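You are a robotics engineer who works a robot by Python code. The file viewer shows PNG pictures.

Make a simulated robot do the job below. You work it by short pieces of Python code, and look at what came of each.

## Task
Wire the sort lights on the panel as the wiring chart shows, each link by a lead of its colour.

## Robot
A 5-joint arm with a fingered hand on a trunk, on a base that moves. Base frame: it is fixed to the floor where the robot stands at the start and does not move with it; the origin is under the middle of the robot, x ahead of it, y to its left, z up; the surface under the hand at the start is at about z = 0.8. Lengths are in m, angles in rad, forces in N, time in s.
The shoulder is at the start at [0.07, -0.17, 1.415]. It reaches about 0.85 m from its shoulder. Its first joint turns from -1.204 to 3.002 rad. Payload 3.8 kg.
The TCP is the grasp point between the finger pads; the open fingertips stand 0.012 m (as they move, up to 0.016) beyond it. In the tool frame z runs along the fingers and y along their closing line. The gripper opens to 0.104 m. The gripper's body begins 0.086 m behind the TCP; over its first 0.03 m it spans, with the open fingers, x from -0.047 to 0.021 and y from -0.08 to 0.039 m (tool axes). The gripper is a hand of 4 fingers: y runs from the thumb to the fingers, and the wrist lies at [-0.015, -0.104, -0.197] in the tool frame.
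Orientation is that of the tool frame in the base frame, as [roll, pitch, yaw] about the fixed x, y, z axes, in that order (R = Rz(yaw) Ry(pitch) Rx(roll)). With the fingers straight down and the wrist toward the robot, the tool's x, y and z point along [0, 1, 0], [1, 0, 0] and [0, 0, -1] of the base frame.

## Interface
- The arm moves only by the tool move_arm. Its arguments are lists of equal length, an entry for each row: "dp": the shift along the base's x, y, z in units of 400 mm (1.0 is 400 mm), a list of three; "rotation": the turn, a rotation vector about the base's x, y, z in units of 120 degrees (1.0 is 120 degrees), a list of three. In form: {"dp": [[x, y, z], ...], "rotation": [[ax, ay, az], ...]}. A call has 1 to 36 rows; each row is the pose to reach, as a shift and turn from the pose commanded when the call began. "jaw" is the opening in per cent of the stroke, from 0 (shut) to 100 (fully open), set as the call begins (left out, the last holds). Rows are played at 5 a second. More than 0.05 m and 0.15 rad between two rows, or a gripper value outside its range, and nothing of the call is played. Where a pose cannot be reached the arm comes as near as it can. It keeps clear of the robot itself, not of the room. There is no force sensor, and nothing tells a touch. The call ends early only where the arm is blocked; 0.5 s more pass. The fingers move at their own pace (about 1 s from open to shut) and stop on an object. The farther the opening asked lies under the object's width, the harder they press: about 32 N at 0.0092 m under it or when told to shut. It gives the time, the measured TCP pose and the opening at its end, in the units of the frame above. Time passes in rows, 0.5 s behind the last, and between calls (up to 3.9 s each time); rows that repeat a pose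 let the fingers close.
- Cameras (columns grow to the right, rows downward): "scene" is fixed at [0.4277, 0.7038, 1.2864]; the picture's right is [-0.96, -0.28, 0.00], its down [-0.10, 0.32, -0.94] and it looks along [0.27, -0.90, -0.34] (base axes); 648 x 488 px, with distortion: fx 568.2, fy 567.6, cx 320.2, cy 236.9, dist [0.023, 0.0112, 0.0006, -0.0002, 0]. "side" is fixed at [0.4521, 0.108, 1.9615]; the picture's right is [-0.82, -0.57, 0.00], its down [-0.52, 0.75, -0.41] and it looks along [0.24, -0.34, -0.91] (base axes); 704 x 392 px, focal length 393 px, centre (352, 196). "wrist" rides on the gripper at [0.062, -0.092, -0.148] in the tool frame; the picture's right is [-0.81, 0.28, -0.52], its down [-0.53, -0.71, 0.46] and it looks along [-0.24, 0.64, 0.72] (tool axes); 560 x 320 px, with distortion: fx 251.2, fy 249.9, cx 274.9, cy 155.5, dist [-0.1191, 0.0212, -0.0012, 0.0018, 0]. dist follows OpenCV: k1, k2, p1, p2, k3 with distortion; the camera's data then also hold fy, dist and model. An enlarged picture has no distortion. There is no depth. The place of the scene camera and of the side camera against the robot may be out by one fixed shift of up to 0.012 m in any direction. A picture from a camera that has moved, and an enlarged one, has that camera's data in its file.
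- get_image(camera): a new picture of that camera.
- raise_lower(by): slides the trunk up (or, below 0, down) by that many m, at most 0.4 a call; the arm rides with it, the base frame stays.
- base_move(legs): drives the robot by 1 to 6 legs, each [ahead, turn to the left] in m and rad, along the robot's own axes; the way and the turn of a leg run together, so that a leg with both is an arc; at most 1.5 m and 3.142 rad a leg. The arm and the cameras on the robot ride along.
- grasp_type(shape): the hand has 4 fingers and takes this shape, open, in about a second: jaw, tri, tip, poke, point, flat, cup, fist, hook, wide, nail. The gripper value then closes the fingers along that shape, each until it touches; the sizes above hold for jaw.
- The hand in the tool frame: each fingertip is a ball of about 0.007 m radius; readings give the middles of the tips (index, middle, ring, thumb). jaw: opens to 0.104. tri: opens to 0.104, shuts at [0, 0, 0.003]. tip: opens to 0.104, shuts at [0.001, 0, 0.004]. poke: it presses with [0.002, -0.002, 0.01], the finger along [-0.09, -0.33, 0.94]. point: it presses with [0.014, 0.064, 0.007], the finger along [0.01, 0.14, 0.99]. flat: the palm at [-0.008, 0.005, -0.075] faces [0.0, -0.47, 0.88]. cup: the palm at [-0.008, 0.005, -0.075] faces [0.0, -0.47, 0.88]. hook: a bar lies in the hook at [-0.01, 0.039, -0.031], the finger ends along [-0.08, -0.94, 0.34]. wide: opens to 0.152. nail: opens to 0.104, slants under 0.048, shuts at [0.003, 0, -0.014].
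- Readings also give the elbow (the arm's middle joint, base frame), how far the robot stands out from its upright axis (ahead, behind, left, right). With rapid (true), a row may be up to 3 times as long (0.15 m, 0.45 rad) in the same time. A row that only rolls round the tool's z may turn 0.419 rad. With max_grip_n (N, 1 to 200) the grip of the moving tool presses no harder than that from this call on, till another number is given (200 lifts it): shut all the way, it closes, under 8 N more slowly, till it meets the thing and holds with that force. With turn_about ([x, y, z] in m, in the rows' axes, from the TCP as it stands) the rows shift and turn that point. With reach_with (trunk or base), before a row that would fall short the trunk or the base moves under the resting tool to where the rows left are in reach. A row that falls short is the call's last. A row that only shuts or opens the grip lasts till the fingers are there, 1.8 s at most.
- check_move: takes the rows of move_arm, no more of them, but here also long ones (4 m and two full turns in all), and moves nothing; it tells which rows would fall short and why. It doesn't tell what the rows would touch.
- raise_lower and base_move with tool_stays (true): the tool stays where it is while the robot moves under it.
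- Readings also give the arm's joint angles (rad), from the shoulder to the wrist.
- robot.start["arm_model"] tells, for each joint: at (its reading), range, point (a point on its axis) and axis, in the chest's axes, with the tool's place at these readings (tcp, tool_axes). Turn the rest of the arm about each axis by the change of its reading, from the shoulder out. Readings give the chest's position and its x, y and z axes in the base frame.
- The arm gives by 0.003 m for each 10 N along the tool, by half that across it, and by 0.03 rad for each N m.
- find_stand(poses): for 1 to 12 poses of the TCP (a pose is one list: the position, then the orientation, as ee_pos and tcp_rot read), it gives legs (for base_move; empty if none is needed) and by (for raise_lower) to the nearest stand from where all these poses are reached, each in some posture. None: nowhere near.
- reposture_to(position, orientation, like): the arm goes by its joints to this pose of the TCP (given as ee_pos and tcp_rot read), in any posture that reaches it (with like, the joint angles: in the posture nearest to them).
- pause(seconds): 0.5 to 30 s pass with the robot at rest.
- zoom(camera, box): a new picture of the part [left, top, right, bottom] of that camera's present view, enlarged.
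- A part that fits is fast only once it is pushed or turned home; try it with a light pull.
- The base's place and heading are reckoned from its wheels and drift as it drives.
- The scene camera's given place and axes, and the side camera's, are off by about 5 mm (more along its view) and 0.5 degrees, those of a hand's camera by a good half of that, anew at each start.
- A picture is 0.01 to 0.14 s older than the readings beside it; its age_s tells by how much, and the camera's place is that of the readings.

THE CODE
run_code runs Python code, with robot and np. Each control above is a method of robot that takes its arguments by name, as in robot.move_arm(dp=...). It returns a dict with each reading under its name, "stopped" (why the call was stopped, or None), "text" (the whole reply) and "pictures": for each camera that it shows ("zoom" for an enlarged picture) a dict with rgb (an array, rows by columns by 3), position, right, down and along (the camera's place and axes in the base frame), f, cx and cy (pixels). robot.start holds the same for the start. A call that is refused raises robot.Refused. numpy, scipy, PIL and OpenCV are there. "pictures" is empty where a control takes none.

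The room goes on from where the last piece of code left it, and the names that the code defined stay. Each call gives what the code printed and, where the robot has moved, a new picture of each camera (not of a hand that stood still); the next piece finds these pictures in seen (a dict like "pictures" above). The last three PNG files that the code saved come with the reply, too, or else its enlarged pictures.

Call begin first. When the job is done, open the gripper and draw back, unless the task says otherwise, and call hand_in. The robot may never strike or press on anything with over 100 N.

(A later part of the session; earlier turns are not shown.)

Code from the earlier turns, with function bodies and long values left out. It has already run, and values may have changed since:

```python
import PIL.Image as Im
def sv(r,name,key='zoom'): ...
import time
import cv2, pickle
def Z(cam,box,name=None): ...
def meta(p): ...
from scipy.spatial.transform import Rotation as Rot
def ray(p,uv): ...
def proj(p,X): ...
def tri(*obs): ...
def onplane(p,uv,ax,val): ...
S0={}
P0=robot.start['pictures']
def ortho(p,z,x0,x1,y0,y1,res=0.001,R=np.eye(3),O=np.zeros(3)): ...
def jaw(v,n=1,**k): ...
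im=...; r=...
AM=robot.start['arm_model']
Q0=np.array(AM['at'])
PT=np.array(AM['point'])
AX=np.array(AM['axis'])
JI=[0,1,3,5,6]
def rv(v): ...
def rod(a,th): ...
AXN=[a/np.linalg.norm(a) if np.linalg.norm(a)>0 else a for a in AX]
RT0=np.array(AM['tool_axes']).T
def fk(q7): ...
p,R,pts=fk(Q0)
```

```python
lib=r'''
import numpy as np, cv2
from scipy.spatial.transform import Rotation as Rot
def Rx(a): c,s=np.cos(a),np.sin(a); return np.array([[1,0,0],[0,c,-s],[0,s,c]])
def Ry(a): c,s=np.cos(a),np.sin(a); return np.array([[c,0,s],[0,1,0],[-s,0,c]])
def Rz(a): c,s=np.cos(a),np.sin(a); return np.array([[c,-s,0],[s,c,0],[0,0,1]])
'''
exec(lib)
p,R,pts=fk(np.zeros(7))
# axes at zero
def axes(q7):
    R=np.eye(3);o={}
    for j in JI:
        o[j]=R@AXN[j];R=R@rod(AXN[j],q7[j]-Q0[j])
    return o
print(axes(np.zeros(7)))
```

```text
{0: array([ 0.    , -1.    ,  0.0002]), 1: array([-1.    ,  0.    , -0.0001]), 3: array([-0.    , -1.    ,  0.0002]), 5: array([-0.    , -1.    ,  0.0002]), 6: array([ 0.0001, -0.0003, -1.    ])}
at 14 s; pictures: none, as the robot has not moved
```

```python
kin=r'''
SH=np.array([0.07,-0.1693,0.]);UA=np.array([0.0297,0,-0.3396]);FA=np.array([-0.0297,0,-0.2833])
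R00=np.array([[0,0.79864,-0.60182],[1,0,0],[0,-0.60182,-0.79864]]);WT=np.array([-0.015,-0.1045,-0.1973]);AT=np.array([0,0.60182,0.79864])
LO=np.array([-1.152,-0.401,0.035,-2.007,-3.0]);HI=np.array([2.967,2.565,2.513,2.007,3.0])
def FK(b,q):
    """b=(x,y,heading,chest z); q 5 joints -> tcp,R,(S,E,W)"""
    Rb=Rz(b[2]);S=np.array([b[0],b[1],b[3]])+Rb@SH
    R1=Rb@Ry(-q[0])@Rx(-q[1]);E=S+R1@UA;R2=R1@Ry(-q[2]);W=E+R2@FA
    R=R2@Ry(-q[3])@Rz(-q[4])@R00
    return W-R@WT,R,(S,E,W)
_l1=np.linalg.norm(UA);_l2=np.linalg.norm(FA);_a1=np.arctan2(UA[0],-UA[2]);_a2=np.arctan2(FA[0],-FA[2])
def IKv(bx,by,bt,bz,p,R,br):
    """vectorised over base; returns q (...,5), residual (rad), elbow"""
    bx,by,bt,bz=np.broadcast_arrays(bx,by,bt,bz)
    W=p+R@WT;a=R@AT;xx=R[:,0];c,s=np.cos(bt),np.sin(bt)
    dx=c*(W[0]-bx)+s*(W[1]-by)-SH[0];dy=-s*(W[0]-bx)+c*(W[1]-by)-SH[1];dz=W[2]-bz
    with np.errstate(invalid='ignore',divide='ignore'):
        q3=np.arccos((dx*dx+dy*dy+dz*dz-_l1**2-_l2**2)/(2*_l1*_l2))+_a1-_a2
        A=UA[0]+_l2*np.sin(q3+_a2);B=UA[2]-_l2*np.cos(q3+_a2)
        q1=np.arcsin(dy/B)
    if br: q1=np.pi-q1
    Bz=B*np.cos(q1)
    q0=np.arctan2(dx,-dz)-np.arctan2(A,-Bz);q0=(q0+2.2)%(2*np.pi)-2.2
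    def loc(v):
        x,y,z=c*v[0]+s*v[1],-s*v[0]+c*v[1],v[2]+0*c
        x,z=np.cos(q0)*x+np.sin(q0)*z,-np.sin(q0)*x+np.cos(q0)*z
        y,z=np.cos(q1)*y-np.sin(q1)*z,np.sin(q1)*y+np.cos(q1)*z
        return x,y,z
    ax,ay,az=loc(a);res=np.arcsin(np.clip(ay,-1,1));ph=np.arctan2(ax,-az)
    q5=(ph-q3+np.pi)%(2*np.pi)-np.pi
    x,y,z=loc(xx);x2=np.cos(ph)*x+np.sin(ph)*z
    q6=np.arctan2(x2,y)
    ex,ey,ez=UA[0]+0*q1,np.sin(q1)*UA[2],np.cos(q1)*UA[2]
    ex,ez=np.cos(q0)*ex-np.sin(q0)*ez,np.sin(q0)*ex+np.cos(q0)*ez
    ex=ex+SH[0];ey=ey+SH[1]
    E=np.stack([bx+c*ex-s*ey,by+s*ex+c*ey,bz+ez],-1)
    return np.stack([q0,q1,q3,q5,q6],-1),res,E
def margin(q): return np.minimum(q-LO,HI-q).min(-1)
ZS=np.arange(0.70,1.485,0.01)
def solz(b,p,R,mg=0.03):
    """all (z,q,branch,elbow,slope) for base b=(x,y,heading)"""
    out=[]
    for br in (0,1):
        q,res,E=IKv(b[0],b[1],b[2],ZS,p,R,br)
        for i in np.where(res[:-1]*res[1:]<=0)[0]:
            lo,hi,rl,rh=ZS[i],ZS[i+1],res[i],res[i+1]
            if abs(rl-rh)>0.6: continue
            for _ in range(3):
                z=lo+(hi-lo)*rl/(rl-rh+1e-15);qq,rr,EE=IKv(b[0],b[1],b[2],z,p,R,br)
                if rr*rl>0: lo,rl=z,rr
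                else: hi,rh=z,rr
            if margin(qq)>mg: out.append((float(z),qq,br,EE,(res[i+1]-res[i])/0.01))
    return out
def grip_R(psi,al,opt):
    """plug heading psi, lean al from the vertical; opt +1: thumb on the plug's left, -1: on its right"""
    f=np.array([np.cos(psi),np.sin(psi),0]);l=np.array([-np.sin(psi),np.cos(psi),0])
    z=np.sin(al)*f-np.cos(al)*np.array([0,0,1.]);y=-opt*l
    return np.stack([np.cross(y,z),y,z],1)
'''
exec(kin)
print(FK([-0.0011,-0.0013,0.001,1.4156],Q0[JI])[:2])
p,R,_=FK([0.1,0.2,0.3,1.3],[0.3,0.5,1.2,-0.4,0.7]);print(IKv(0.1,0.2,0.3,1.3,p,R,0))
# panel frame
A=np.array([S0[k] for k in S0]);c=np.polyfit(A[:,1],A[:,0],1);TH=-np.arctan(c[0]);print(np.degrees(TH))
SP={k:Rz(-TH)@v for k,v in S0.items()}
for k in SP: print(k,SP[k])
def smap(p,R,bu=0.16,vs=np.arange(-0.4,0.85,0.05),ts=np.radians(np.arange(-40,131,10))):
    print('  th\\v',' '.join('%5.2f'%v for v in vs))
    for t in ts:
        row=[]
        for v in vs:
            s=[x for x in solz((bu,v,t),p,R,0.08) if x[3][2]>0.88 and x[3][1]>-0.62]
            row.append('%4.2f%s'%(s[0][0],'ab'[s[0][2]]) if s else '  .  ')
        print('%6d'%round(np.degrees(t)),' '.join(row))
for opt in (1,-1):
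    print('opt',opt); smap(np.array([0.885,0.1,0.85]),grip_R(0,np.radians(45),opt))
```

```text
(array([ 0.3974, -0.3009,  1.064 ]), array([[-0.0011,  1.    , -0.0001],
       [ 1.    ,  0.0011,  0.0001],
       [ 0.0001, -0.0001, -1.    ]]))
(array([ 0.3,  0.5,  1.2, -0.4,  0.7]), np.float64(-5.551115123125783e-17), array([ 0.3763, -0.0622,  1.0241]))
-17.297643575651243
LA_hub [0.9071 0.4068 1.0147]
LA_eye [0.9065 0.3505 1.0151]
LB_hub [0.9056 0.2715 1.0148]
LB_eye [0.9062 0.2145 1.0144]
LC_hub [0.9067 0.135  1.0135]
LC_eye [0.9063 0.0789 1.0137]
CNT [ 0.9066 -0.0345  1.0126]
BEEPER [ 0.9064 -0.1758  1.0119]
EA [0.9087 0.4094 0.8521]
EB [0.9082 0.3389 0.8524]
EC [0.9084 0.2677 0.8517]
H1 [0.9097 0.1765 0.8506]
H2 [0.9094 0.1301 0.8503]
H3 [0.9087 0.0839 0.8508]
H4 [0.9087 0.0377 0.8505]
HBEEP [ 0.9085 -0.0089  0.8501]
HDC [ 0.908  -0.0546  0.8503]
BAT [ 0.9078 -0.1761  0.8496]
opt 1
  th\v -0.40 -0.35 -0.30 -0.25 -0.20 -0.15 -0.10 -0.05 -0.00  0.05  0.10  0.15  0.20  0.25  0.30  0.35  0.40  0.45  0.50  0.55  0.60  0.65  0.70  0.75  0.80
   -40   .     .     .     .     .     .     .     .     .     .     .     .     .     .     .     .     .     .     .     .     .     .     .     .     .  
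   -30   .     .     .     .     .     .     .     .     .     .     .     .     .     .     .     .     .     .     .     .     .     .     .     .     .  
   -20   .     .     .     .     .     .     .     .     .     .     .     .     .     .     .     .     .     .     .     .     .     .     .     .     .  
   -10   .     .     .     .     .     .     .     .     .     .     .     .     .     .     .     .     .     .     .     .     .     .     .     .     .  
     0   .     .     .     .     .     .     .     .     .     .     .     .     .     .     .     .     .     .     .     .     .     .     .     .     .  
    10   .     .     .     .     .     .     .     .     .     .     .     .     .     .     .     .     .     .     .     .   1.08a 1.15a 1.18a 0.93a   .  
    20   .     .     .     .     .     .     .     .     .     .     .     .     .     .     .     .     .     .   1.13a 1.19a 1.23a 1.25a   .   0.87a   .  
    30   .     .     .     .     .     .     .     .     .     .     .     .     .     .     .     .   1.16a 1.21a 1.25a 1.27a 1.29a   .     .   0.86a   .  
    40   .     .     .     .     .     .     .     .     .     .     .     .     .     .   1.17a 1.23a 1.27a 1.30a 1.31a 1.32a 1.32a   .     .     .     .  
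    50   .     .     .     .     .     .     .     .     .     .     .     .   1.18a 1.25a 1.29a   .     .     .     .   1.35a   .     .     .     .     .  
    60   .     .     .     .     .     .     .     .     .     .   1.19a   .     .     .     .     .     .     .     .     .     .     .   0.88b   .     .  
    70   .     .     .     .     .     .     .     .     .     .     .     .     .     .     .     .     .     .     .     .     .     .     .     .     .  
    80   .     .     .     .     .     .     .     .     .     .     .     .     .     .     .     .     .     .     .     .     .     .     .     .     .  
    90   .     .     .     .     .     .     .     .     .     .     .     .     .     .     .     .     .     .     .     .   0.90b   .     .     .     .  
   100   .     .     .     .     .     .     .     .     .     .     .     .     .     .     .     .     .     .     .     .     .     .     .     .     .  
   110   .     .     .     .     .     .     .     .     .     .     .     .     .     .     .     .     .     .     .     .     .     .     .     .     .  
   120   .   0.93a   .     .     .     .     .     .     .     .     .     .     .     .     .     .     .     .     .     .     .     .     .     .     .  
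   130   .     .     .     .     .     .     .     .     .     .     .     .     .     .     .     .     .     .     .     .     .     .     .     .     .  
opt -1
  th\v -0.40 -0.35 -0.30 -0.25 -0.20 -0.15 -0.10 -0.05 -0.00  0.05  0.10  0.15  0.20  0.25  0.30  0.35  0.40  0.45  0.50  0.55  0.60  0.65  0.70  0.75  0.80
   -40   .     .     .     .     .     .     .     .     .     .     .     .     .     .     .     .     .     .     .     .     .     .     .     .     .  
   -30   .     .     .     .     .     .     .     .     .     .     .     .     .     .     .     .     .     .     .     .     .     .     .     .     .  
   -20   .     .     .     .     .     .     .     .     .     .     .     .     .     .     .     .     .     .     .     .     .     .     .     .     .  
   -10   .     .     .     .     .     .     .     .     .     .     .     .     .     .     .     .     .     .     .     .     .     .     .     .     .  
     0   .     .     .     .     .     .     .     .     .     .     .     .     .     .     .     .     .     .     .     .     .     .     .     .     .  
    10   .     .     .     .     .     .     .     .     .     .     .     .     .     .     .     .     .     .     .     .     .     .     .     .     .  
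    20   .     .     .     .     .     .     .     .     .     .     .     .     .     .     .     .   0.87b   .     .     .     .     .     .     .     .  
    30   .     .     .     .     .     .     .     .     .     .     .   0.95b 1.03b 1.08b 1.11b 1.13b   .     .   1.07b   .     .     .     .     .     .  
    40   .     .     .     .     .     .     .     .   0.95b 1.02b 1.08b 1.14b   .   1.21a 1.23a 1.24a 1.23a 1.20a 1.14a   .     .     .     .     .     .  
    50 0.92a   .     .     .     .     .   1.01b 1.05b 1.10b   .     .   1.26a 1.29a 1.31a 1.32a 1.31a 1.28a 1.23a   .     .     .     .     .     .     .  
    60   .     .     .     .   1.05b 1.08b 1.11b   .   1.23a 1.30a 1.35a 1.37a 1.38a 1.38a 1.36a   .     .     .     .     .     .     .     .     .     .  
    70   .     .   1.10b 1.10b 1.13b   .   1.23a 1.33a 1.40a 1.43a 1.44a 1.43a   .     .     .     .   1.21b   .     .     .     .     .     .     .     .  
    80   .   1.13b 1.14b 1.17b   .   1.35a 1.44a   .     .     .     .     .     .     .     .     .     .     .     .     .     .     .     .     .     .  
    90   .   1.17b   .   1.29a 1.43a   .     .     .     .     .     .     .     .   1.20b   .     .     .     .     .     .     .     .     .     .     .  
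   100 1.18b   .   1.38a   .     .     .     .     .     .     .     .     .     .     .     .     .     .     .     .     .     .     .     .     .     .  
   110 1.24a 1.35a   .     .     .     .     .     .     .     .     .     .     .     .     .     .     .     .     .     .     .     .     .     .     .  
   120   .     .     .     .     .     .     .     .     .     .     .     .     .     .     .     .     .     .     .     .     .     .     .     .     .  
   130   .     .     .     .     .     .     .     .     .     .     .     .     .     .     .     .     .     .     .     .     .     .     .     .     .
at 14 s; pictures: none, as the robot has not moved
```

```python
def toP(X): return Rz(-TH)@np.asarray(X)
pl={'black':((0.585,-0.025),-146),'green':((0.715,-0.08),-135),'blue':((0.84,-0.125),35),'grey1':((0.76,-0.38),-120),'grey2':((0.595,-0.3),-105),'grey3':((0.69,-0.63),-73),'white':((0.57,-0.385),107),'red':((0.535,-0.625),30),'yellow':((0.625,-0.75),-12)}
so={'black':'HDC','green':'H3','blue':'H1','grey1':'EA','grey2':'EB','grey3':'EC','white':'H2','red':'H4','yellow':'HBEEP'}
vs=np.arange(-0.4,0.85,0.05);ts=np.radians(np.arange(-40,111,10))
def feas(p,R,bu=0.16):
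    return np.array([[any(x[3][2]>0.88 and x[3][1]>-0.64 for x in solz((bu,v,t),p,R,0.06)) for v in vs] for t in ts])
t0=time.time()
for k in pl:
    p=toP([*pl[k][0],0.80]);psi=np.radians(pl[k][1])-TH
    print(k,p,np.degrees(psi))
    out=[]
    for opt,al in ((1,35),(-1,45)):
        a=feas(p,grip_R(psi,np.radians(al),opt));b=feas(SP[so[k]]-[0.025,0,0],grip_R(0,np.radians(al),opt))
        out.append(a+2*b)
    for i,t in enumerate(ts): print('%4d'%round(np.degrees(t)),' | '.join(''.join('.pi#'[c] for c in o[i]) for o in out))
print(time.time()-t0)
```

```text
. | .........................
green [0.7064 0.1362 0.8   ] -117.70235642434875
 -40 ......................... | .........................
 -30 ......................... | .........................
 -20 ......................... | .........................
 -10 ......................... | .........................
   0 ......................... | .........................
  10 .....................i... | ......................ppp
  20 .................iiii.i.. | ...............ii..pppppp
  30 ...............iiiii..i.. | ..........iiiii..i#ppppp.
  40 .............iiiiii...i.. | ........iii..iiii#ppppp..
  50 ...........iiiiiii....... | .....iiii.iiiii##pppp....
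  60 ..........iiiiii.....i... | ...iiii.iiiii##pppp......
  70 ......p.iiiii............ | .iiii.iiiii.pppp#........
  80 .....piiii............... | .ii.iii..pppp............
  90 ....iii.................. | ii.i...p.p...............
 100 ..i...................... | .i.........i.............
 110 ......................... | i........................
blue [0.8392 0.1304 0.8   ] 52.29764357565124
 -40 ......................... | .........................
 -30 ......................... | .........................
 -20 ..............p.......... | .........................
 -10 ..............p.......... | .........................
   0 ......................... | .........................
  10 .............p..p......i. | .........................
  20 ............ppp...p####.i | .........................
  30 ............pp...i##i#..i | ............iiiii...i....
  40 ..........ppppp######...i | .........ii##pp#iiii.....
  50 .........ppppiiii##i..... | .......i###.iiiiiii......
  60 .......ppppiiiiiii..p..i. | .i...i##i.i####i...i.....
  70 .....pppppiiiii...pp..i.. | i..i##i.######...........
  80 ...pppp#iiii.....p....... | i.p#ip###ppp....i........
  90 .ppppp#i........p........ | ppi#p#pppp...............
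 100 pppp##........p.......... | .pp#pp...................
 110 ...pp..p................. | ppi........i.............
grey1 [ 0.8386 -0.1368  0.8   ] -102.70235642434874
 -40 ......................... | .........................
 -30 ......................... | .........................
 -20 ......................... | .........................
 -10 ......................... | .........................
   0 ......................... | .........................
  10 ......................... | .........................
  20 ........................i | ...............pppp...i..
  30 ......................iii | .............pppp#iiiii..
  40 ....................iiiii | ..........pppp##ii.iiiiii
  50 ..................iiiiii. | ........pppp###i.iiiiiii.
  60 ................iiiiiii.. | ......ippp###.iiiiiii....
  70 ..............iiiiii..... | .....#pp###iiiiiii....i..
  80 ............iiii......... | ...p#pppii.ii........i...
  90 ..........ii............. | .pppi..i.ii........i.....
 100 .........i..............i | p...i.i.i................
 110 ......................... | ....i..i.................
grey2 [ 0.6573 -0.1095  0.8   ] -87.70235642434876
 -40 ......................... | .........................
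 -30 ......................... | .........................
 -20 ......................... | ..................p......
 -10 ......................... | .................pp......
   0 ......................... | ................ppp.ppp..
  10 ......................... | ..............ppppppppp..
  20 .......................ii | ............pppp....##...
  30 ...........pp.......iiiii | ...........pp...iiiiippi.
  40 ..................iiiiii. | ..........pppiiii.iiiiii.
  50 .................iiiiii.. | ..........p#ii.iiiii#i...
  60 ...............iiiiii.... | ....i...i##i.iiiiii#.....
  70 .............iiiii....... | .......i##.iiiiii.p..i...
  80 ...........iiii.......... | ...i..###iiii...p........
  90 .........iii............. | ....pp#p#.........i......
 100 ........i................ | .pppp##pp................
 110 ......................... | ppp..i.pp................
grey3 [ 0.8461 -0.3963  0.8   ] -55.70235642434876
 -40 ......................... | .........................
 -30 ......................... | .......p.................
 -20 ......................... | .........................
 -10 ......................... | .........................
   0 ......................... | ......p...pp.............
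  10 ........................i | .....pppppppp............
  20 .....................iiii | .....ppppppppp.....i.....
  30 ...................iiiii. | ....ppppppppp.iiiiii..i..
  40 .......pppp......iiiiii.. | ..pp#....pp#iiii.iiiii...
  50 ...............iiiiii.... | pppp.....iiiiiiiiiiii....
  60 .............iiiiii...... | pp.i...iiii#iiiiiii......
  70 ...........iiiiii.......i | ppi..iiii.#iiiii.........
  80 .........iiii............ | p....ii.iii.......i......
  90 .......iii............... | .i..iii#.................
 100 ......i.................. | .i.i.#...................
 110 .....i................... | .i..i....................
white [ 0.6587 -0.1981  0.8   ] 124.29764357565124
 -40 ......................... | .........................
 -30 ......................... | .........................
 -20 ......................... | .........................
 -10 ......................... | .........................
   0 ......................... | .........................
  10 ........pppppp........i.. | .........................
  20 .....ppppp.ppp....iiii.i. | .........................
  30 ...pp....ppppp..iiiii..i. | ...........iiiii...i.....
  40 .pp..pppppppp.iiiiii...i. | ...p.....iii..iiiiii.....
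  50 p..pppppppppiiiiiii...... | ..p...iiii.iiiiiii.......
  60 .ppppppppp.iiiiii.....i.. | #...iiii.iiiiiii..i......
  70 pppppppppiiiii........... | ..iiii.iiiii.....i.......
  80 ppppp..iiii.............. | ..iiiiii.......i.........
  90 .....ii.................. | .ii.i....................
 100 ...i..................... | ..i......................
 110 ......................... | ii.......................
red [ 0.6966 -0.4377  0.8   ] 47.29764357565124
 -40 ......................... | .........................
 -30 ......................... | .........................
 -20 ...p..................... | .........................
 -10 ...p..................... | .........................
   0 ...p....ppppp............ | .........................
  10 ...ppp...p...p......i.... | .........................
  20 ..ppp.ppppppp....iii.i... | ...ppppp.......i.........
  30 .......ppppp..iiiii..i... | ..........iiii..ii.......
  40 ............#iiiii....... | ...pppp#iii.iiiii........
  50 ..........##iiiii....i... | ..pp###i.iiiiiii.........
  60 .........#iiiii.....i.... | .p####.iiiiiii...........
  70 .......i#iii............. | #####iiiii.....i.........
  80 .....i#ii..........i..... | ###iii...................
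  90 ...iii................... | i.i......................
 100 ..i...................... | i.........i..............
 110 ......................... | .........................
yellow [ 0.8197 -0.5302  0.8   ] 5.297643575651242
 -40 ......................... | .........................
 -30 ......................... | .........................
 -20 ......................... | .........................
 -10 ......................... | .........................
   0 ........pp.p............. | .........................
  10 ......ppp..........ii.... | .........................
  20 ....ppppp.......iii.i.... | ....ppp.......i..........
  30 ..pppppp.....iiiii..i.... | ....pp...iiii...i........
  40 .ppppppp...iiiiii........ | ...ppp#ii..iiiiii........
  50 .pppppp...iiiiii......... | ..pp#ii.iiiiiiii.........
  60 p.......ii#iii.....i..... | p#iii.iiiiiii............
  70 ......iiiiii............. | iii.iiiii.....i..........
  80 ....iiii..........i...... | iiiii....................
  90 ..ii.............i....... | .i.........i.............
 100 .i....................... | i........................
 110 ......................... | .........................
11.594862937927246
at 14 s; pictures: none, as the robot has not moved
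```

```python
t0=time.time()
def zoom_at(cam,X,mag=6,ref=None):
    ref=ref or P0[cam]; h,w=ref['rgb'].shape[:2]; u,v=proj(ref,X)
    bw,bh=w/mag,h/mag
    l=np.clip(u-bw/2,0,w-bw);t=np.clip(v-bh/2,0,h-bh)
    return Z(cam,[l,t,l+bw,t+bh])
REF={}
for k in S0:
    for cam in ('scene','side'): REF[k,cam]=zoom_at(cam,S0[k])
print(time.time()-t0, meta(REF['H1','scene']))
def warp_plane(p,O,e1,e2,w,h,res):
    a=(np.arange(w)-(w-1)/2)*res;b=(np.arange(h)-(h-1)/2)*res
    Pt=np.asarray(O)+a[None,:,None]*np.asarray(e1)+b[:,None,None]*np.asarray(e2)
    uv=proj(p,Pt).astype(np.float32)
    return cv2.remap(np.asarray(p['rgb']).astype(np.uint8),uv[...,0],uv[...,1],cv2.INTER_CUBIC)
nB=Rz(TH)[:,0];tB=Rz(TH)[:,1]
rows=[]
for ks in (list(S0)[:9],list(S0)[9:]):
  for cam in ('scene','side'):
    rows.append(np.hstack([warp_plane(REF[k,cam],S0[k],-tB,[0,0,-1],160,160,0.00025) for k in ks]))
Im.fromarray(np.vstack(rows)).save('a.png')
```

```text
30.29196834564209 {'position': array([0.4277, 0.7038, 1.2864]), 'right': array([-0.9586, -0.2847,  0.    ]), 'down': array([-0.0955,  0.3214, -0.9421]), 'along': array([ 0.2682, -0.9031, -0.3353]), 'f': 3405.9, 'cx': 1147.9, 'cy': -109.7, 'age_s': 0.039}
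at 19 s; pictures: a.png
```

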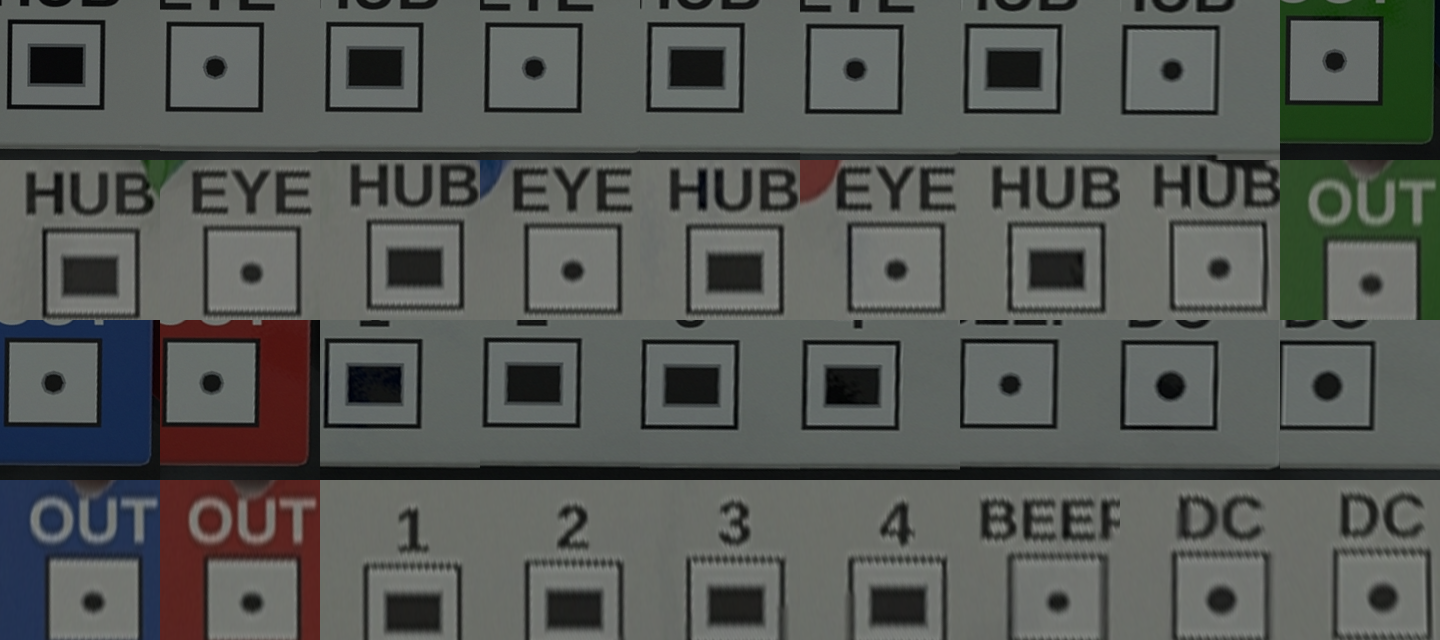

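```python
def templ(kind,res=0.00025,w=112,h=104):
    S=4;a=(np.arange(w*S)-(w*S-1)/2)*res/S;b=(np.arange(h*S)-(h*S-1)/2)*res/S
    X,Y=np.meshgrid(np.abs(a),np.abs(b));T=np.ones_like(X)
    T[(X<0.0122)&(Y<0.0112)&~((X<0.0113)&(Y<0.0103))]=0.1
    if kind=='usb': T[(X<0.0068)&(Y<0.0048)]=0.1
    else: T[np.hypot(X,Y)<(0.0026 if kind=='jack' else 0.0036)]=0.1
    return cv2.GaussianBlur(cv2.resize(T,(w,h),interpolation=cv2.INTER_AREA).astype(np.float32),(0,0),1.2)
KIND={k:('usb' if k.endswith('_hub') or k in('CNT','H1','H2','H3','H4') else 'dc' if k in('HDC','BAT') else 'jack') for k in S0}
TM={k:templ(k) for k in('usb','jack','dc')}
def find_sock(p,X,tdir,k,rad=0.012,res=0.00025):
    T=TM[KIND[k]]
    if k in('EA','EB','EC'): T=T[8:-8,8:-8].copy()
    n=int(rad/res);w,h=T.shape[1]+2*n,T.shape[0]+2*n
    im=warp_plane(p,X,-tdir,[0,0,-1],w,h,res)
    g=(im.min(2) if k in('EA','EB','EC') else im.mean(2)).astype(np.float32)
    c=cv2.matchTemplate(g,T,cv2.TM_CCOEFF_NORMED);i,j=np.unravel_index(np.argmax(c[1:-1,1:-1]),(2*n-1,2*n-1));i+=1;j+=1
    sub=lambda a,b,c_:0.5*(a-c_)/(a-2*b+c_-1e-12)
    dj=j-n+sub(c[i,j-1],c[i,j],c[i,j+1]);di=i-n+sub(c[i-1,j],c[i,j],c[i+1,j])
    Xn=np.asarray(X)-tdir*dj*res-np.array([0,0,1])*di*res
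    return proj(p,Xn),c[i,j],Xn
FO={}
for (k,cam),p in REF.items():
    uv,s,Xn=find_sock(p,S0[k],tB,k);FO[k,cam]=(meta(p),uv);print(k,cam,round(float(s),2),end='; ')
t0=time.time()
r=robot.base_move(legs=[[0,np.radians(31.8)],[0.185,0],[0,np.radians(6)]]);print(r['text'],time.time()-t0)
```

```text
LA_hub scene 0.95; LA_hub side 0.92; LA_eye scene 0.94; LA_eye side 0.94; LB_hub scene 0.94; LB_hub side 0.93; LB_eye scene 0.93; LB_eye side 0.94; LC_hub scene 0.94; LC_hub side 0.94; LC_eye scene 0.93; LC_eye side 0.93; CNT scene 0.95; CNT side 0.95; BEEPER scene 0.94; BEEPER side 0.93; EA scene 0.93; EA side 0.94; EB scene 0.94; EB side 0.95; EC scene 0.94; EC side 0.94; H1 scene 0.95; H1 side 0.8; H2 scene 0.94; H2 side 0.92; H3 scene 0.94; H3 side 0.91; H4 scene 0.94; H4 side 0.91; HBEEP scene 0.94; HBEEP side 0.86; HDC scene 0.93; HDC side 0.89; BAT scene 0.93; BAT side 0.9; time_s: 24.7
ee_pos: [0.6581, 0.0927, 1.0622]
tcp_rot: [-3.139, -0.002, 2.215]
grip_width: 0.0921
shape: tip
fingertips: [[0.0006, 0.0587, 0.0018], [-0.0094, -0.0039, -0.0469], [-0.0251, -0.0073, -0.0549], [0.0004, -0.0614, 0.0011]]
joint angles: [-0.925, 2.103, 0.0, 2.318, 0.0, -0.745, 2.103]
elbow: [0.6144, -0.1401, 1.496]
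trunk travel left (down, up): [-0.867, 0.073]
robot x, y, heading: [0.1579, 0.0981, 0.638]
stands out: [0.466, 0.272, 0.309, 0.542]
chest position: [0.1605, 0.0944, 1.4144]
chest axes: [[0.8003, 0.5996, -0.0012], [-0.5996, 0.8003, -0.0001], [0.0008, 0.0008, 1.0]] 5.443162441253662
at 25 s; pictures: scene, wrist, side
```

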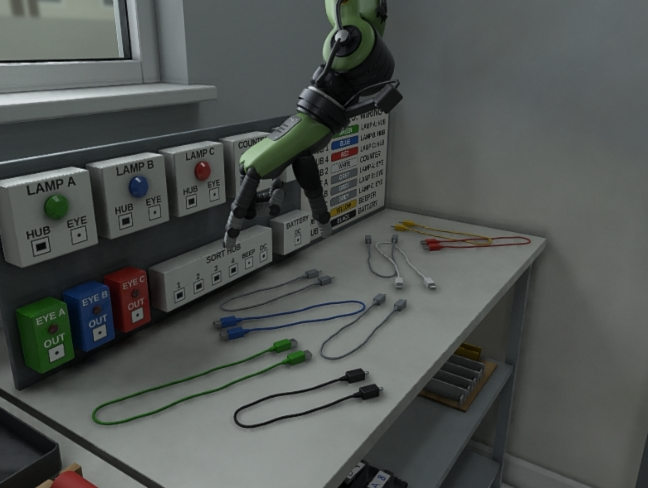

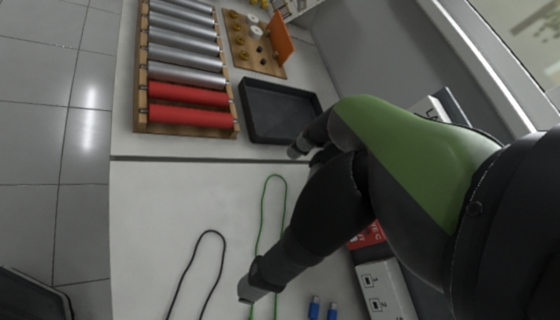

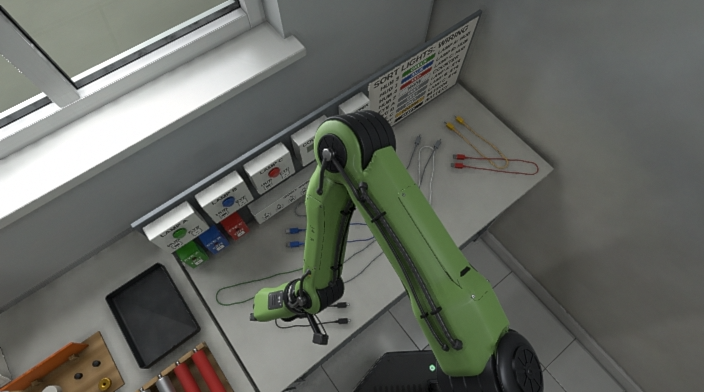

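```python
X,e=tri((P0['scene'],(216,88)),(P0['side'],(304,45)));print('sill',toP(X),e)
X,e=tri((P0['scene'],(389,98)),(P0['side'],(481,11)));print('board',toP(X),e)
print('wall floor',[toP(onplane(P0['side'],uv,2,0.0)) for uv in [(505,318),(610,388)]])
print('table corner',toP([0.2589,-0.8033,0.786]))
pw=seen['wrist'];print('edge',[toP(onplane(pw,uv,2,0.79)) for uv in [(111,160),(111,300),(118,50)]])
for zz in (0.2,0.3): print('base',[toP(onplane(pw,uv,2,zz)) for uv in [(0,266),(60,293),(75,318)]])
Z('side',[330,300,560,392],'a.png')
Z('wrist',[0,200,210,320],'b.png')
print(toP([0.1605,0.0944,0]),np.degrees(0.643-TH))
```

```text
sill [ 1.1126 -0.152   1.1741] 0.001658700792431896
board [ 0.9511 -0.6782  1.1172] 0.003625140451984433
wall floor [array([ 0.1444, -0.4957,  0.    ]), array([-0.3536, -0.6438, -0.    ])]
table corner [ 0.486 -0.69   0.786]
edge [array([0.5013, 0.4549, 0.79  ]), array([0.4948, 0.2446, 0.79  ]), array([0.5062, 0.712 , 0.79  ])]
base [array([0.1974, 0.3946, 0.2   ]), array([0.3497, 0.2903, 0.2   ]), array([0.3881, 0.2106, 0.2   ])]
base [array([0.2271, 0.3801, 0.3   ]), array([0.3643, 0.286 , 0.3   ]), array([0.399 , 0.2142, 0.3   ])]
[0.1252 0.1379 0.    ] 54.13882980256318
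at 27 s; pictures: a.png, b.png
```

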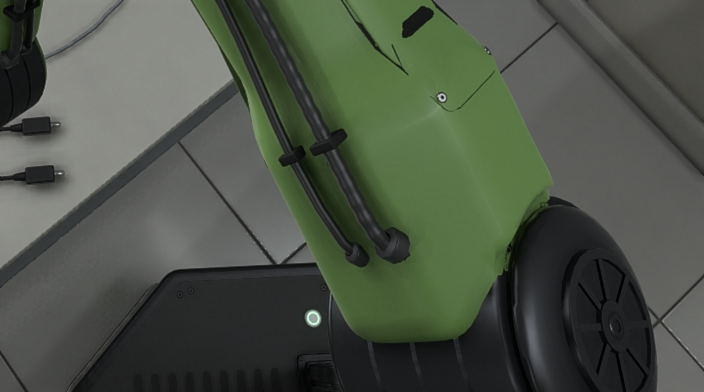

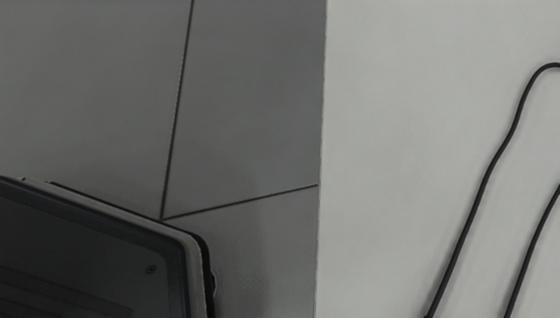

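```python
print('wall floor',[toP(onplane(P0['side'],uv,2,0.0)) for uv in [(513.3,273.3),(627.5,390)]])
mot=r'''
# panel frame P = Rz(GT[2]) @ reckoned + GT[:2]  (GT is re-estimated after base moves)
ST={}
def upd(r):
    if 'ee_pos' in r: ST.update({k:v for k,v in r.items() if k!='pictures'})
    return r
def RG(): return Rz(GT[2])
def b2p(X): return np.asarray(X,float)@RG().T+np.array([GT[0],GT[1],GT[3]])
def p2b(X): return (np.asarray(X,float)-np.array([GT[0],GT[1],GT[3]]))@RG()
def tcp(): return b2p(ST['ee_pos']),RG()@Rot.from_euler('xyz',ST['tcp_rot']).as_matrix()
def base():
    c=b2p(ST['chest position']);a=ST['chest axes'][0];return np.array([c[0],c[1],np.arctan2(a[1],a[0])+GT[2],c[2]])
def qnow(): return np.array(ST['joint angles'])[JI]
def rvec(R): return Rot.from_matrix(R).as_rotvec()
def play(shifts,turns,**k):
    """shifts, turns in the panel frame (m, rad), from the commanded pose"""
    return upd(robot.move_arm(dp=(np.array(shifts)@RG()/0.4).tolist(),rotation=(np.array(turns)@RG()/np.radians(120)).tolist(),**k))
def jaw(v,n=1,**k): return play([[0,0,0]]*n,[[0,0,0]]*n,jaw=float(v),**k)
def rel(d,w=(0,0,0),step=0.01,astep=0.06,**k):
    d=np.array(d,float);w=np.array(w,float);n=int(min(36,max(1,np.ceil(np.linalg.norm(d)/step-1e-9),np.ceil(np.linalg.norm(w)/astep))))
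    s=np.arange(1,n+1)[:,None]/n
    r=play(s*d,s*w,**k)
    if r['stopped']: print('STOPPED',r['stopped'])
    return r
HANDP=np.array([[0,0.0145,0.004],[0,-0.0145,0.003],[0,0.04,-0.03],[0,-0.035,-0.035],[-0.03,0.01,-0.033],[-0.03,0.035,-0.035],[-0.035,0.03,-0.085],[0.012,0.03,-0.085],[0.01,-0.04,-0.08],[0.01,-0.06,-0.13],[-0.04,-0.05,-0.13],[0.062,-0.092,-0.148],[-0.015,-0.0714,-0.1533]])
HANDR=np.array([0.007,0.007,0.009,0.009,0.009,0.009,0.012,0.012,0.014,0.025,0.02,0.028,0.04])
def envd(X):
    """distance from points to table, panel, walls"""
    u,v,z=X[...,0],X[...,1],X[...,2]
    def box(lo,hi):
        d=np.maximum(np.maximum(np.array(lo)-X,X-np.array(hi)),0);return np.linalg.norm(d,axis=-1)
    return np.minimum.reduce([box([0.486,-0.7,0],[1.2,1.5,ZT]),box([0.905,-0.23,0],[0.97,0.46,1.105]),box([0.945,-0.69,0],[0.97,0.47,1.125]),box([0.892,0.09,1.04],[0.91,0.40,1.075]),box([0.486,0.5,0],[1.2,1.5,0.9]),1.1-u,v+0.705])
def clear(b,q):
    p,R,(S,E,W)=FK(b,q);s=np.linspace(0,1,5)[:,None]
    return min((envd(p+HANDP@R.T)-HANDR).min(),(envd(S+s*(E-S))-0.07).min(),(envd(E+s[:4]*(W-E))-0.058).min(),envd(W)-0.05)
def jrows(b,q0,q1,dmax=0.03,amax=0.11):
    n=1
    while True:
        Ps=[FK(b,q0+(q1-q0)*i/n)[:2] for i in range(n+1)]
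        if all(np.linalg.norm(Ps[i+1][0]-Ps[i][0])<dmax and np.linalg.norm(rvec(Ps[i+1][1]@Ps[i][1].T))<amax for i in range(n)): return Ps
        n+=1+n//6
def jmove(q1,dmax=0.03,amax=0.11):
    """joint-straight move, trunk held"""
    b=base();Ps=jrows(b,qnow(),np.array(q1),dmax,amax);i=0
    while i<len(Ps)-1:
        j=min(i+14,len(Ps)-1);p0,R0=Ps[i]
        r=play([p-p0 for p,R in Ps[i+1:j+1]],[rvec(R@R0.T) for p,R in Ps[i+1:j+1]])
        if r['stopped']: print('STOPPED',r['stopped']);return False
        i=j
    return True
def trunk(dz,**k):
    while abs(dz)>0.0005:
        d=float(np.clip(dz,-0.4,0.4));r=upd(robot.raise_lower(by=d,**k));dz-=d
        if r['stopped']: print('STOPPED',r['stopped']);return False
    return True
def show():
    p,R=tcp();b=base();print('tcp',p,'base',b[[0,1,3]],'hd %.1f'%np.degrees(b[2]),'q',qnow(),'w',ST['grip_width'])
'''
exec(mot);ZT=0.79
GT=np.array([0,0,-TH,0.]);upd(r);show()
b=base();print(FK(b,qnow())[0],clear(b,qnow()))
for p in ([0.78,0.1,0.95],[0.75,0.0,1.0],[0.75,0.1,1.1],[0.7,-0.1,1.05],[0.7,0.2,1.05],[0.7,-0.2,1.05]):
  for psi in (-40,-20,0):
    for al in (30,45):
        s=solz(b[:3],np.array(p),grip_R(np.radians(psi),np.radians(al),-1))
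        print(p,psi,al,[(round(x[0],2),x[1].round(2).tolist(),x[2]) for x in s])
```

```text
wall floor [array([ 0.2684, -0.6892,  0.    ]), array([-0.4068, -0.699 ,  0.    ])]
tcp [0.6008 0.2842 1.0622] base [0.1252 0.1379 1.4144] hd 54.1 q [-0.925  2.103  2.318 -0.745  2.103] w 0.0921
[0.6008 0.2849 1.0628] 0.2383268017949176
[0.78, 0.1, 0.95] -40 30 [(1.38, [-0.81, 1.44, 1.84, -0.73, 1.15], 0)]
[0.78, 0.1, 0.95] -40 45 []
[0.78, 0.1, 0.95] -20 30 [(1.43, [-0.7, 1.21, 1.63, -0.3, 0.65], 0)]
[0.78, 0.1, 0.95] -20 45 []
[0.78, 0.1, 0.95] 0 30 [(1.42, [-0.77, 1.3, 1.5, 0.1, 0.5], 0)]
[0.78, 0.1, 0.95] 0 45 []
[0.75, 0.0, 1.0] -40 30 []
[0.75, 0.0, 1.0] -40 45 []
[0.75, 0.0, 1.0] -20 30 []
[0.75, 0.0, 1.0] -20 45 []
[0.75, 0.0, 1.0] 0 30 []
[0.75, 0.0, 1.0] 0 45 []
[0.75, 0.1, 1.1] -40 30 []
[0.75, 0.1, 1.1] -40 45 []
[0.75, 0.1, 1.1] -20 30 []
[0.75, 0.1, 1.1] -20 45 []
[0.75, 0.1, 1.1] 0 30 []
[0.75, 0.1, 1.1] 0 45 []
[0.7, -0.1, 1.05] -40 30 []
[0.7, -0.1, 1.05] -40 45 []
[0.7, -0.1, 1.05] -20 30 []
[0.7, -0.1, 1.05] -20 45 []
[0.7, -0.1, 1.05] 0 30 []
[0.7, -0.1, 1.05] 0 45 []
[0.7, 0.2, 1.05] -40 30 []
[0.7, 0.2, 1.05] -40 45 [(1.34, [-0.2, 0.94, 2.39, -1.67, 0.26], 0)]
[0.7, 0.2, 1.05] -20 30 []
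[0.7, 0.2, 1.05] -20 45 []
[0.7, 0.2, 1.05] 0 30 [(1.47, [-0.77, 1.37, 1.97, -0.37, 0.58], 0)]
[0.7, 0.2, 1.05] 0 45 []
[0.7, -0.2, 1.05] -40 30 []
[0.7, -0.2, 1.05] -40 45 []
[0.7, -0.2, 1.05] -20 30 []
[0.7, -0.2, 1.05] -20 45 []
[0.7, -0.2, 1.05] 0 30 []
[0.7, -0.2, 1.05] 0 45 []
at 27 s; pictures: none, as the robot has not moved
```

```python
pw=P0['wrist'];Rt=Rot.from_euler('xyz',robot.start['tcp_rot']).as_matrix()
CAMP=Rt.T@(pw['position']-np.array(robot.start['ee_pos']));CAMR=Rt.T@np.array([pw['right'],pw['down'],pw['along']]).T
print(CAMP,CAMR)
WK={k:pw[k] for k in('f','fy','cx','cy','dist')}
def wcam(p,R):
    M=R@CAMR;return dict(WK,position=p+R@CAMP,right=M[:,0],down=M[:,1],along=M[:,2])
WM=np.full((320,560),255,np.uint8)
cv2.fillPoly(WM,[np.array([(250,190),(295,120),(340,88),(400,100),(500,130),(560,115),(560,320),(385,320),(370,240),(300,258),(245,235)])],0)
WM[:8]=0;WM[-8:]=0;WM[:,:8]=0;WM[:,-8:]=0
WM=cv2.erode(WM,np.ones((15,15),np.uint8))
def wvis(c,X):
    X=np.atleast_2d(X);d=X-c['position'];dep=d@c['along'];ok=dep>0.6*np.linalg.norm(d,axis=1)
    uv=np.nan_to_num(proj(c,X));u=np.clip(uv[:,0],0,559).astype(int);v=np.clip(uv[:,1],0,319).astype(int)
    return ok&(WM[v,u]>0)
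SK=list(S0);SA=np.array([SP[k] for k in SK])
rng=np.random.default_rng(0);b=base();cands=[]
for i in range(30000):
    q=np.array([rng.uniform(-1.1,0.8),rng.uniform(0.4,2.2),rng.uniform(1.0,2.4),rng.uniform(-1.7,1.2),rng.uniform(-1.5,2.5)])
    p,R,_=FK(b,q)
    if not(0.55<p[0]<0.86 and 0.88<p[2]<1.25): continue
    c=wcam(p,R);d=SA-c['position'];dist=np.linalg.norm(d,axis=1)
    v=wvis(c,SA)&(d[:,0]/dist>0.45)&(dist<0.6)
    if v.sum()>=6 and clear(b,q)>0.06: cands.append((int(v.sum()),q,p,R,v))
print(len(cands))
cands.sort(key=lambda x:-x[0]);sel=[];cnt=np.zeros(18)
for it in range(12):
    best=max(cands,key=lambda x:(x[4]/(1+cnt)).sum()*min([1]+[np.linalg.norm(x[1]-s[1])/1.0 for s in sel]))
    sel.append(best);cnt+=best[4]
order=[];cur=qnow();rem=list(range(len(sel)))
while rem:
    j=min(rem,key=lambda j:np.linalg.norm(sel[j][1]-cur));rem.remove(j);order.append(j)
    print(sel[j][0],sel[j][1],sel[j][2],'path clear %.3f'%min(clear(b,cur+(sel[j][1]-cur)*s) for s in np.linspace(0,1,20)));cur=sel[j][1]
print(cnt)
```

```text
[ 0.063  -0.0919 -0.1487] [[-0.8119 -0.5308 -0.243 ]
 [ 0.2735 -0.7136  0.6449]
 [-0.5157  0.4573  0.7246]]
1259
15 [-0.7801  1.6524  2.2612 -1.5737  2.1179] [0.7551 0.1512 1.1147] path clear 0.123
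13 [-0.5068  1.2664  2.3278 -1.5919  1.3593] [0.7174 0.1579 1.0991] path clear 0.123
15 [-0.9904  1.8357  2.3819 -1.5754  0.912 ] [0.7079 0.1207 1.1064] path clear 0.154
14 [-0.6595  1.403   2.2341 -1.5055  0.2599] [0.7508 0.0929 1.1045] path clear 0.126
16 [-0.4101  1.284   2.381  -1.6144 -0.3894] [0.7449 0.1494 1.1775] path clear 0.126
13 [-1.0647  1.8223  2.0045 -1.3287 -0.1025] [0.8198 0.0735 1.1051] path clear 0.062
12 [-1.0613  2.0272  2.0932 -0.7212 -0.8434] [0.735  0.2429 1.0505] path clear 0.061
13 [-1.0822  1.6029  2.3665 -1.3671 -1.2116] [0.6802 0.1072 1.0608] path clear 0.144
14 [ 0.1847  0.7402  1.8821 -1.6421 -0.9986] [0.8195 0.2035 1.1244] path clear 0.068
13 [ 0.025   0.9447  2.149  -1.6204  0.5396] [0.7823 0.2199 1.1577] path clear 0.069
11 [-0.9724  1.4904  1.5967 -0.4736  0.4032] [ 0.8237 -0.      0.9632] path clear 0.040
11 [-0.2032  0.7893  2.0937 -1.4619  2.2269] [0.7356 0.253  1.0476] path clear 0.069
[ 9.  9. 10.  8.  7.  9.  8.  6. 10. 10. 11. 10. 10. 10. 10.  9.  9.  5.]
at 27 s; pictures: none, as the robot has not moved
```

```python
def camP(p):
    """picture with its camera put in the panel frame"""
    o=dict(p);o['position']=b2p(p['position'])
    for k in('right','down','along'): o[k]=RG()@np.asarray(p[k])
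    return o
t0=time.time()
jaw(14)
jmove(sel[order[0]][1]);print(time.time()-t0);show();print(sel[order[0]][1]);print(ST['text'])
r=robot.get_image(camera='wrist');print([k for k in r]);w=camP(r['pictures']['wrist'])
im=cv2.resize(w['rgb'],None,fx=2,fy=2)
for k in SK:
    u,v=proj(w,SP[k])*2+0.5
    if abs(u)<3000 and abs(v)<3000: cv2.circle(im,(int(u),int(v)),4,(255,0,0),1)
Im.fromarray(im).save('a.png')
```

```text
6.351742744445801
tcp [0.7533 0.1495 1.1155] base [0.1238 0.1364 1.4149] hd 54.1 q [-0.789  1.663  2.264 -1.58   2.129] w 0.0147
[-0.7801  1.6524  2.2612 -1.5737  2.1179]
time_s: 33.8
ee_pos: [0.7637, -0.0812, 1.1155]
tcp_rot: [2.631, 0.129, 1.269]
grip_width: 0.0147
shape: tip
fingertips: [[0.0013, 0.0139, 0.0036], [-0.0094, -0.0039, -0.0469], [-0.0251, -0.0073, -0.0549], [0.0005, -0.0156, 0.003]]
joint angles: [-0.789, 1.663, 0.0, 2.264, 0.0, -1.58, 2.129]
elbow: [0.5546, -0.2435, 1.4153]
joints allow a turn about the tool's z of: [0.0, 0.0]
trunk travel left (down, up): [-0.867, 0.073]
robot x, y, heading: [0.1579, 0.0981, 0.638]
stands out: [0.405, 0.272, 0.309, 0.579]
chest position: [0.1587, 0.0934, 1.4149]
chest axes: [[0.8003, 0.5996, 0.0005], [-0.5996, 0.8003, 0.0005], [-0.0001, -0.0007, 1.0]]
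['stopped', 'text', 'taken', 'pictures']
at 34 s; pictures: scene, wrist, side, a.png
```

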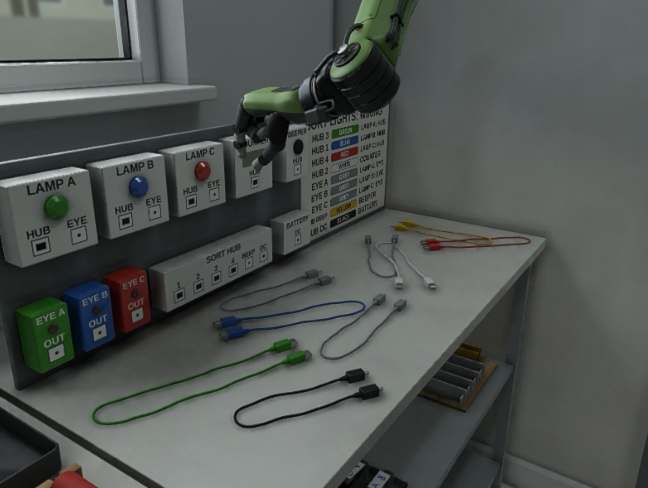

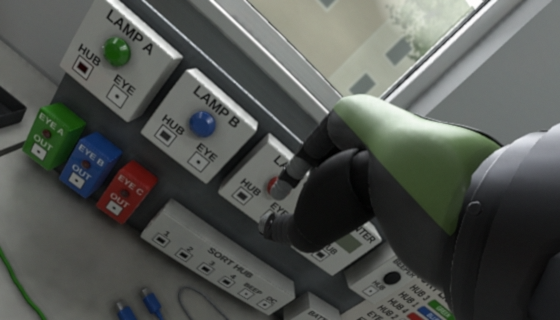

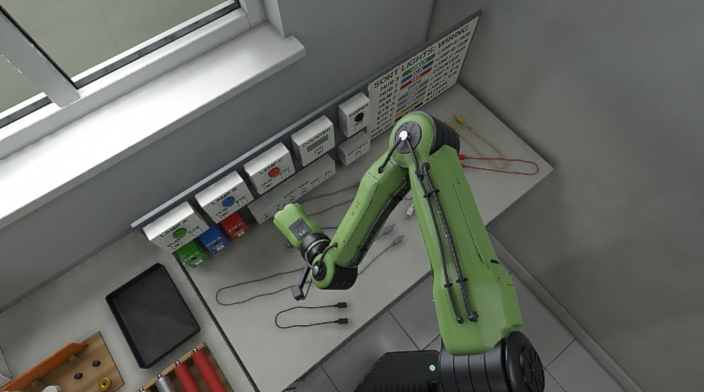

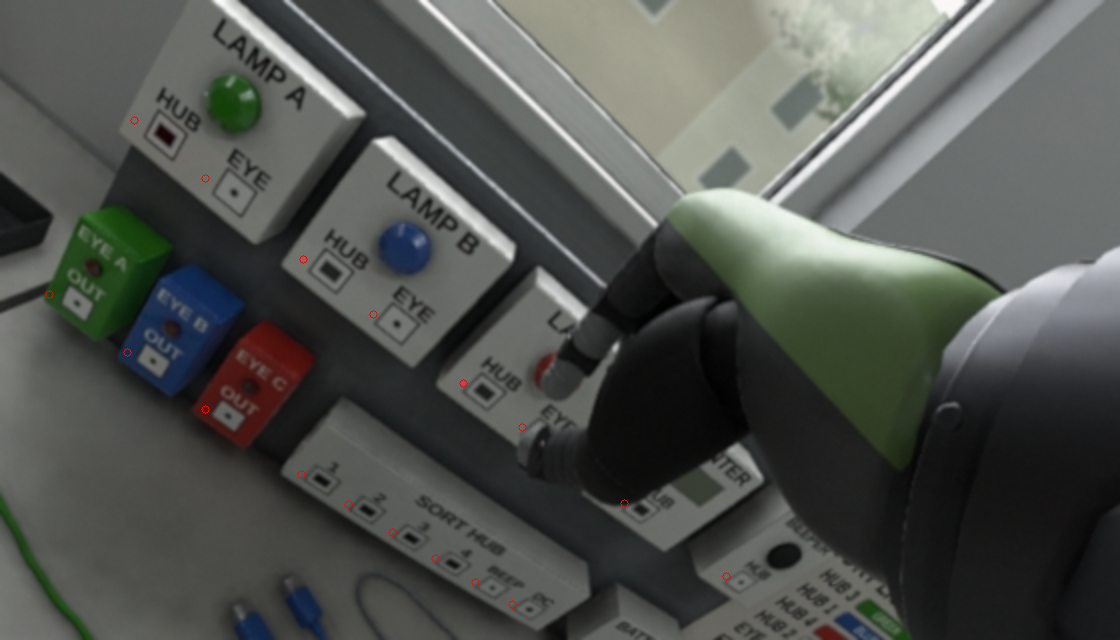

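```python
EY=np.array([0,1.,0])
def wzoom(X,mag=4):
    """zoom of the wrist camera centred on panel-frame point X"""
    c=wcam(*tcp());u,v=proj(c,X);bw,bh=560/mag,320/mag
    l=np.clip(u-bw/2,0,560-bw);t=np.clip(v-bh/2,0,320-bh)
    return Z('wrist',[l,t,l+bw,t+bh])
CAL=[]
def collect(SPm,rad=0.022,off=np.zeros(3)):
    c=wcam(*tcp());obs={};zs=[]
    for k in SK:
        X=SPm[k]+off;d=X-c['position']
        if not wvis(c,X)[0] or d[0]/np.linalg.norm(d)<0.35: continue
        z=None
        for zz in zs:
            uv=proj(camP(zz),X+np.array([[0,a,b] for a in(-.024,.024) for b in(-.024,.024)]))
            if uv.min()>0 and uv[:,0].max()<559 and uv[:,1].max()<319: z=zz;break
        if z is None: z=wzoom(X,3.5);zs.append(z)
        uv,s,Xn=find_sock(camP(z),X,EY,k,rad)
        if s>0.8: obs[k]=(meta(z),uv,float(s),Xn-SPm[k])
    return dict(st=dict(ST),obs=obs,nz=len(zs))
t0=time.time()
for j in order[:6]:
    if j!=order[0]: jmove(sel[j][1])
    CAL.append(collect(SP,0.018,np.array([0,-0.012,0])));o=CAL[-1]['obs']
    print(j,np.round(qnow()-sel[j][1],3),base()[3].round(3),len(o),CAL[-1]['nz'],np.mean([v[3] for v in o.values()],0),np.std([v[3] for v in o.values()],0),round(time.time()-t0))
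```

```text
1 [-0.009  0.011  0.003 -0.006  0.011] 1.415 14 9 [ 0.     -0.0176  0.0062] [0.     0.0019 0.0016] 6
9 [ 0.017 -0.018 -0.003 -0.008 -0.022] 1.415 13 10 [ 0.     -0.017   0.0068] [0.     0.0023 0.002 ] 14
2 [ 0.004 -0.007 -0.003  0.006 -0.01 ] 1.415 13 8 [ 0.     -0.013   0.0105] [0.     0.0034 0.0019] 22
10 [ 0.014 -0.019 -0.002 -0.001 -0.017] 1.415 12 9 [ 0.     -0.0128  0.0095] [0.     0.0034 0.0017] 29
0 [-0.012  0.022  0.003  0.003  0.022] 1.415 15 7 [ 0.     -0.0106  0.0102] [0.     0.0031 0.0019] 35
5 [ 0.014 -0.016 -0.003  0.01  -0.019] 1.415 12 8 [ 0.     -0.0095  0.0096] [0.     0.0044 0.0023] 43
at 43 s; pictures: scene, wrist, side, 137_zoom.png, 138_zoom.png, 139_zoom.png
```

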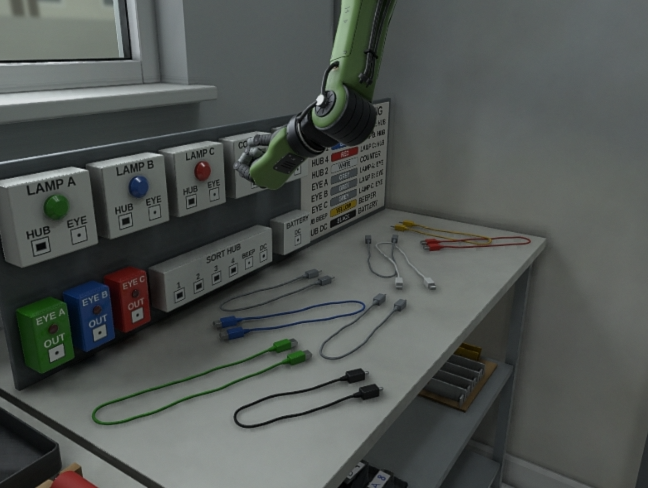

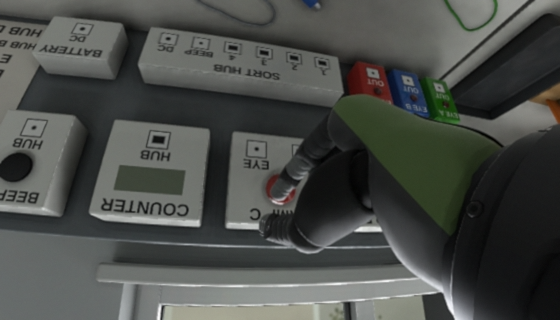

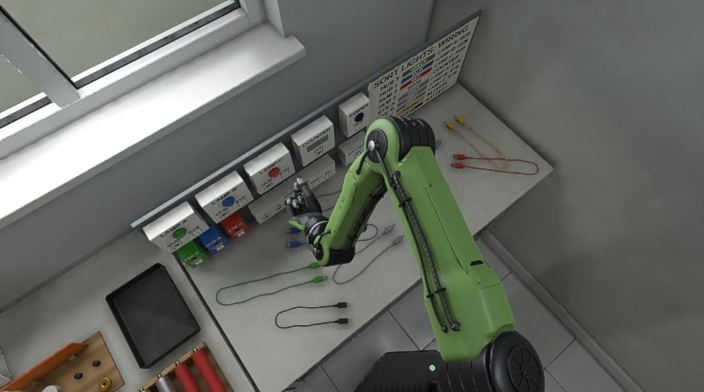

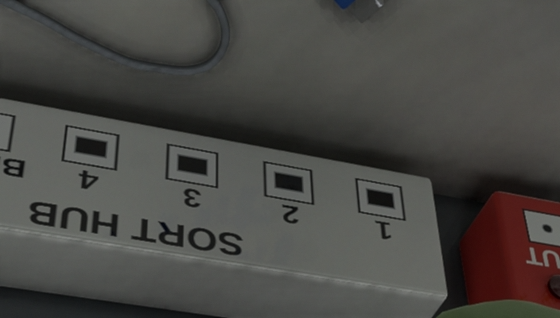

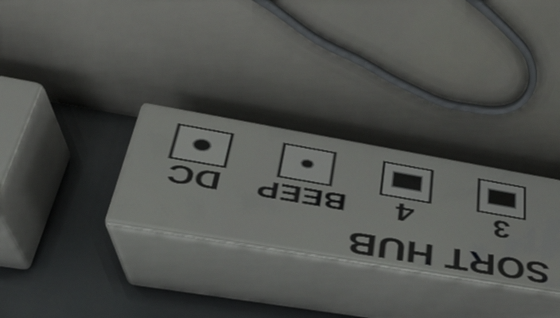

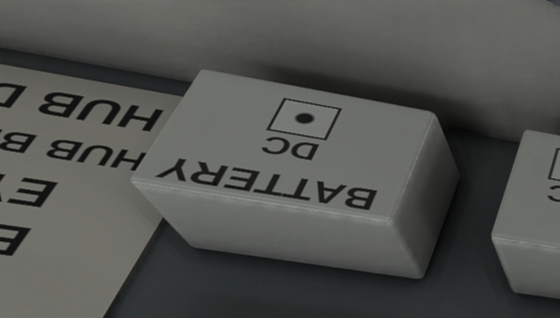

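```python
def nopic(): Im.fromarray(np.zeros((8,8,3),np.uint8)).save('n.png')
t0=time.time()
for j in order[6:]:
    b=base();cl=min(clear(b,qnow()+(sel[j][1]-qnow())*s) for s in np.linspace(0,1,20))
    if cl<0.035: print('skip',j);continue
    if not jmove(sel[j][1]): break
    CAL.append(collect(SP,0.018,np.array([0,-0.012,0.008])));o=CAL[-1]['obs']
    print(j,np.round(qnow()-sel[j][1],3),base()[3].round(3),len(o),CAL[-1]['nz'],np.mean([v[3] for v in o.values()],0),np.std([v[3] for v in o.values()],0),round(time.time()-t0))
nopic()
pickle.dump((CAL,FO,S0,SP),open('cal.pkl','wb'))
```

```text
11 [-0.007  0.013  0.003 -0.01   0.01 ] 1.415 10 10 [ 0.     -0.0099  0.0029] [0.     0.0024 0.0019] 10
3 [ 0.044 -0.067  0.001  0.004 -0.078] 1.416 15 8 [ 0.     -0.0094  0.0055] [0.     0.0028 0.002 ] 17
4 [ 0.003 -0.002 -0.001 -0.006 -0.001] 1.414 12 9 [ 0.     -0.011   0.0133] [0.     0.0038 0.0029] 28
6 [ 0.001  0.001  0.001 -0.003 -0.001] 1.414 12 10 [ 0.     -0.0166  0.0096] [0.     0.0023 0.0023] 40
8 [ 0.007 -0.012 -0.002  0.006 -0.017] 1.416 6 6 [ 0.     -0.0163  0.0117] [0.     0.0076 0.0019] 49
7 [ 0.008 -0.004 -0.005 -0.001 -0.007] 1.416 11 6 [ 0.     -0.0168  0.0001] [0.     0.0026 0.0024] 61
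at 68 s; pictures: scene, wrist, side, n.png
```

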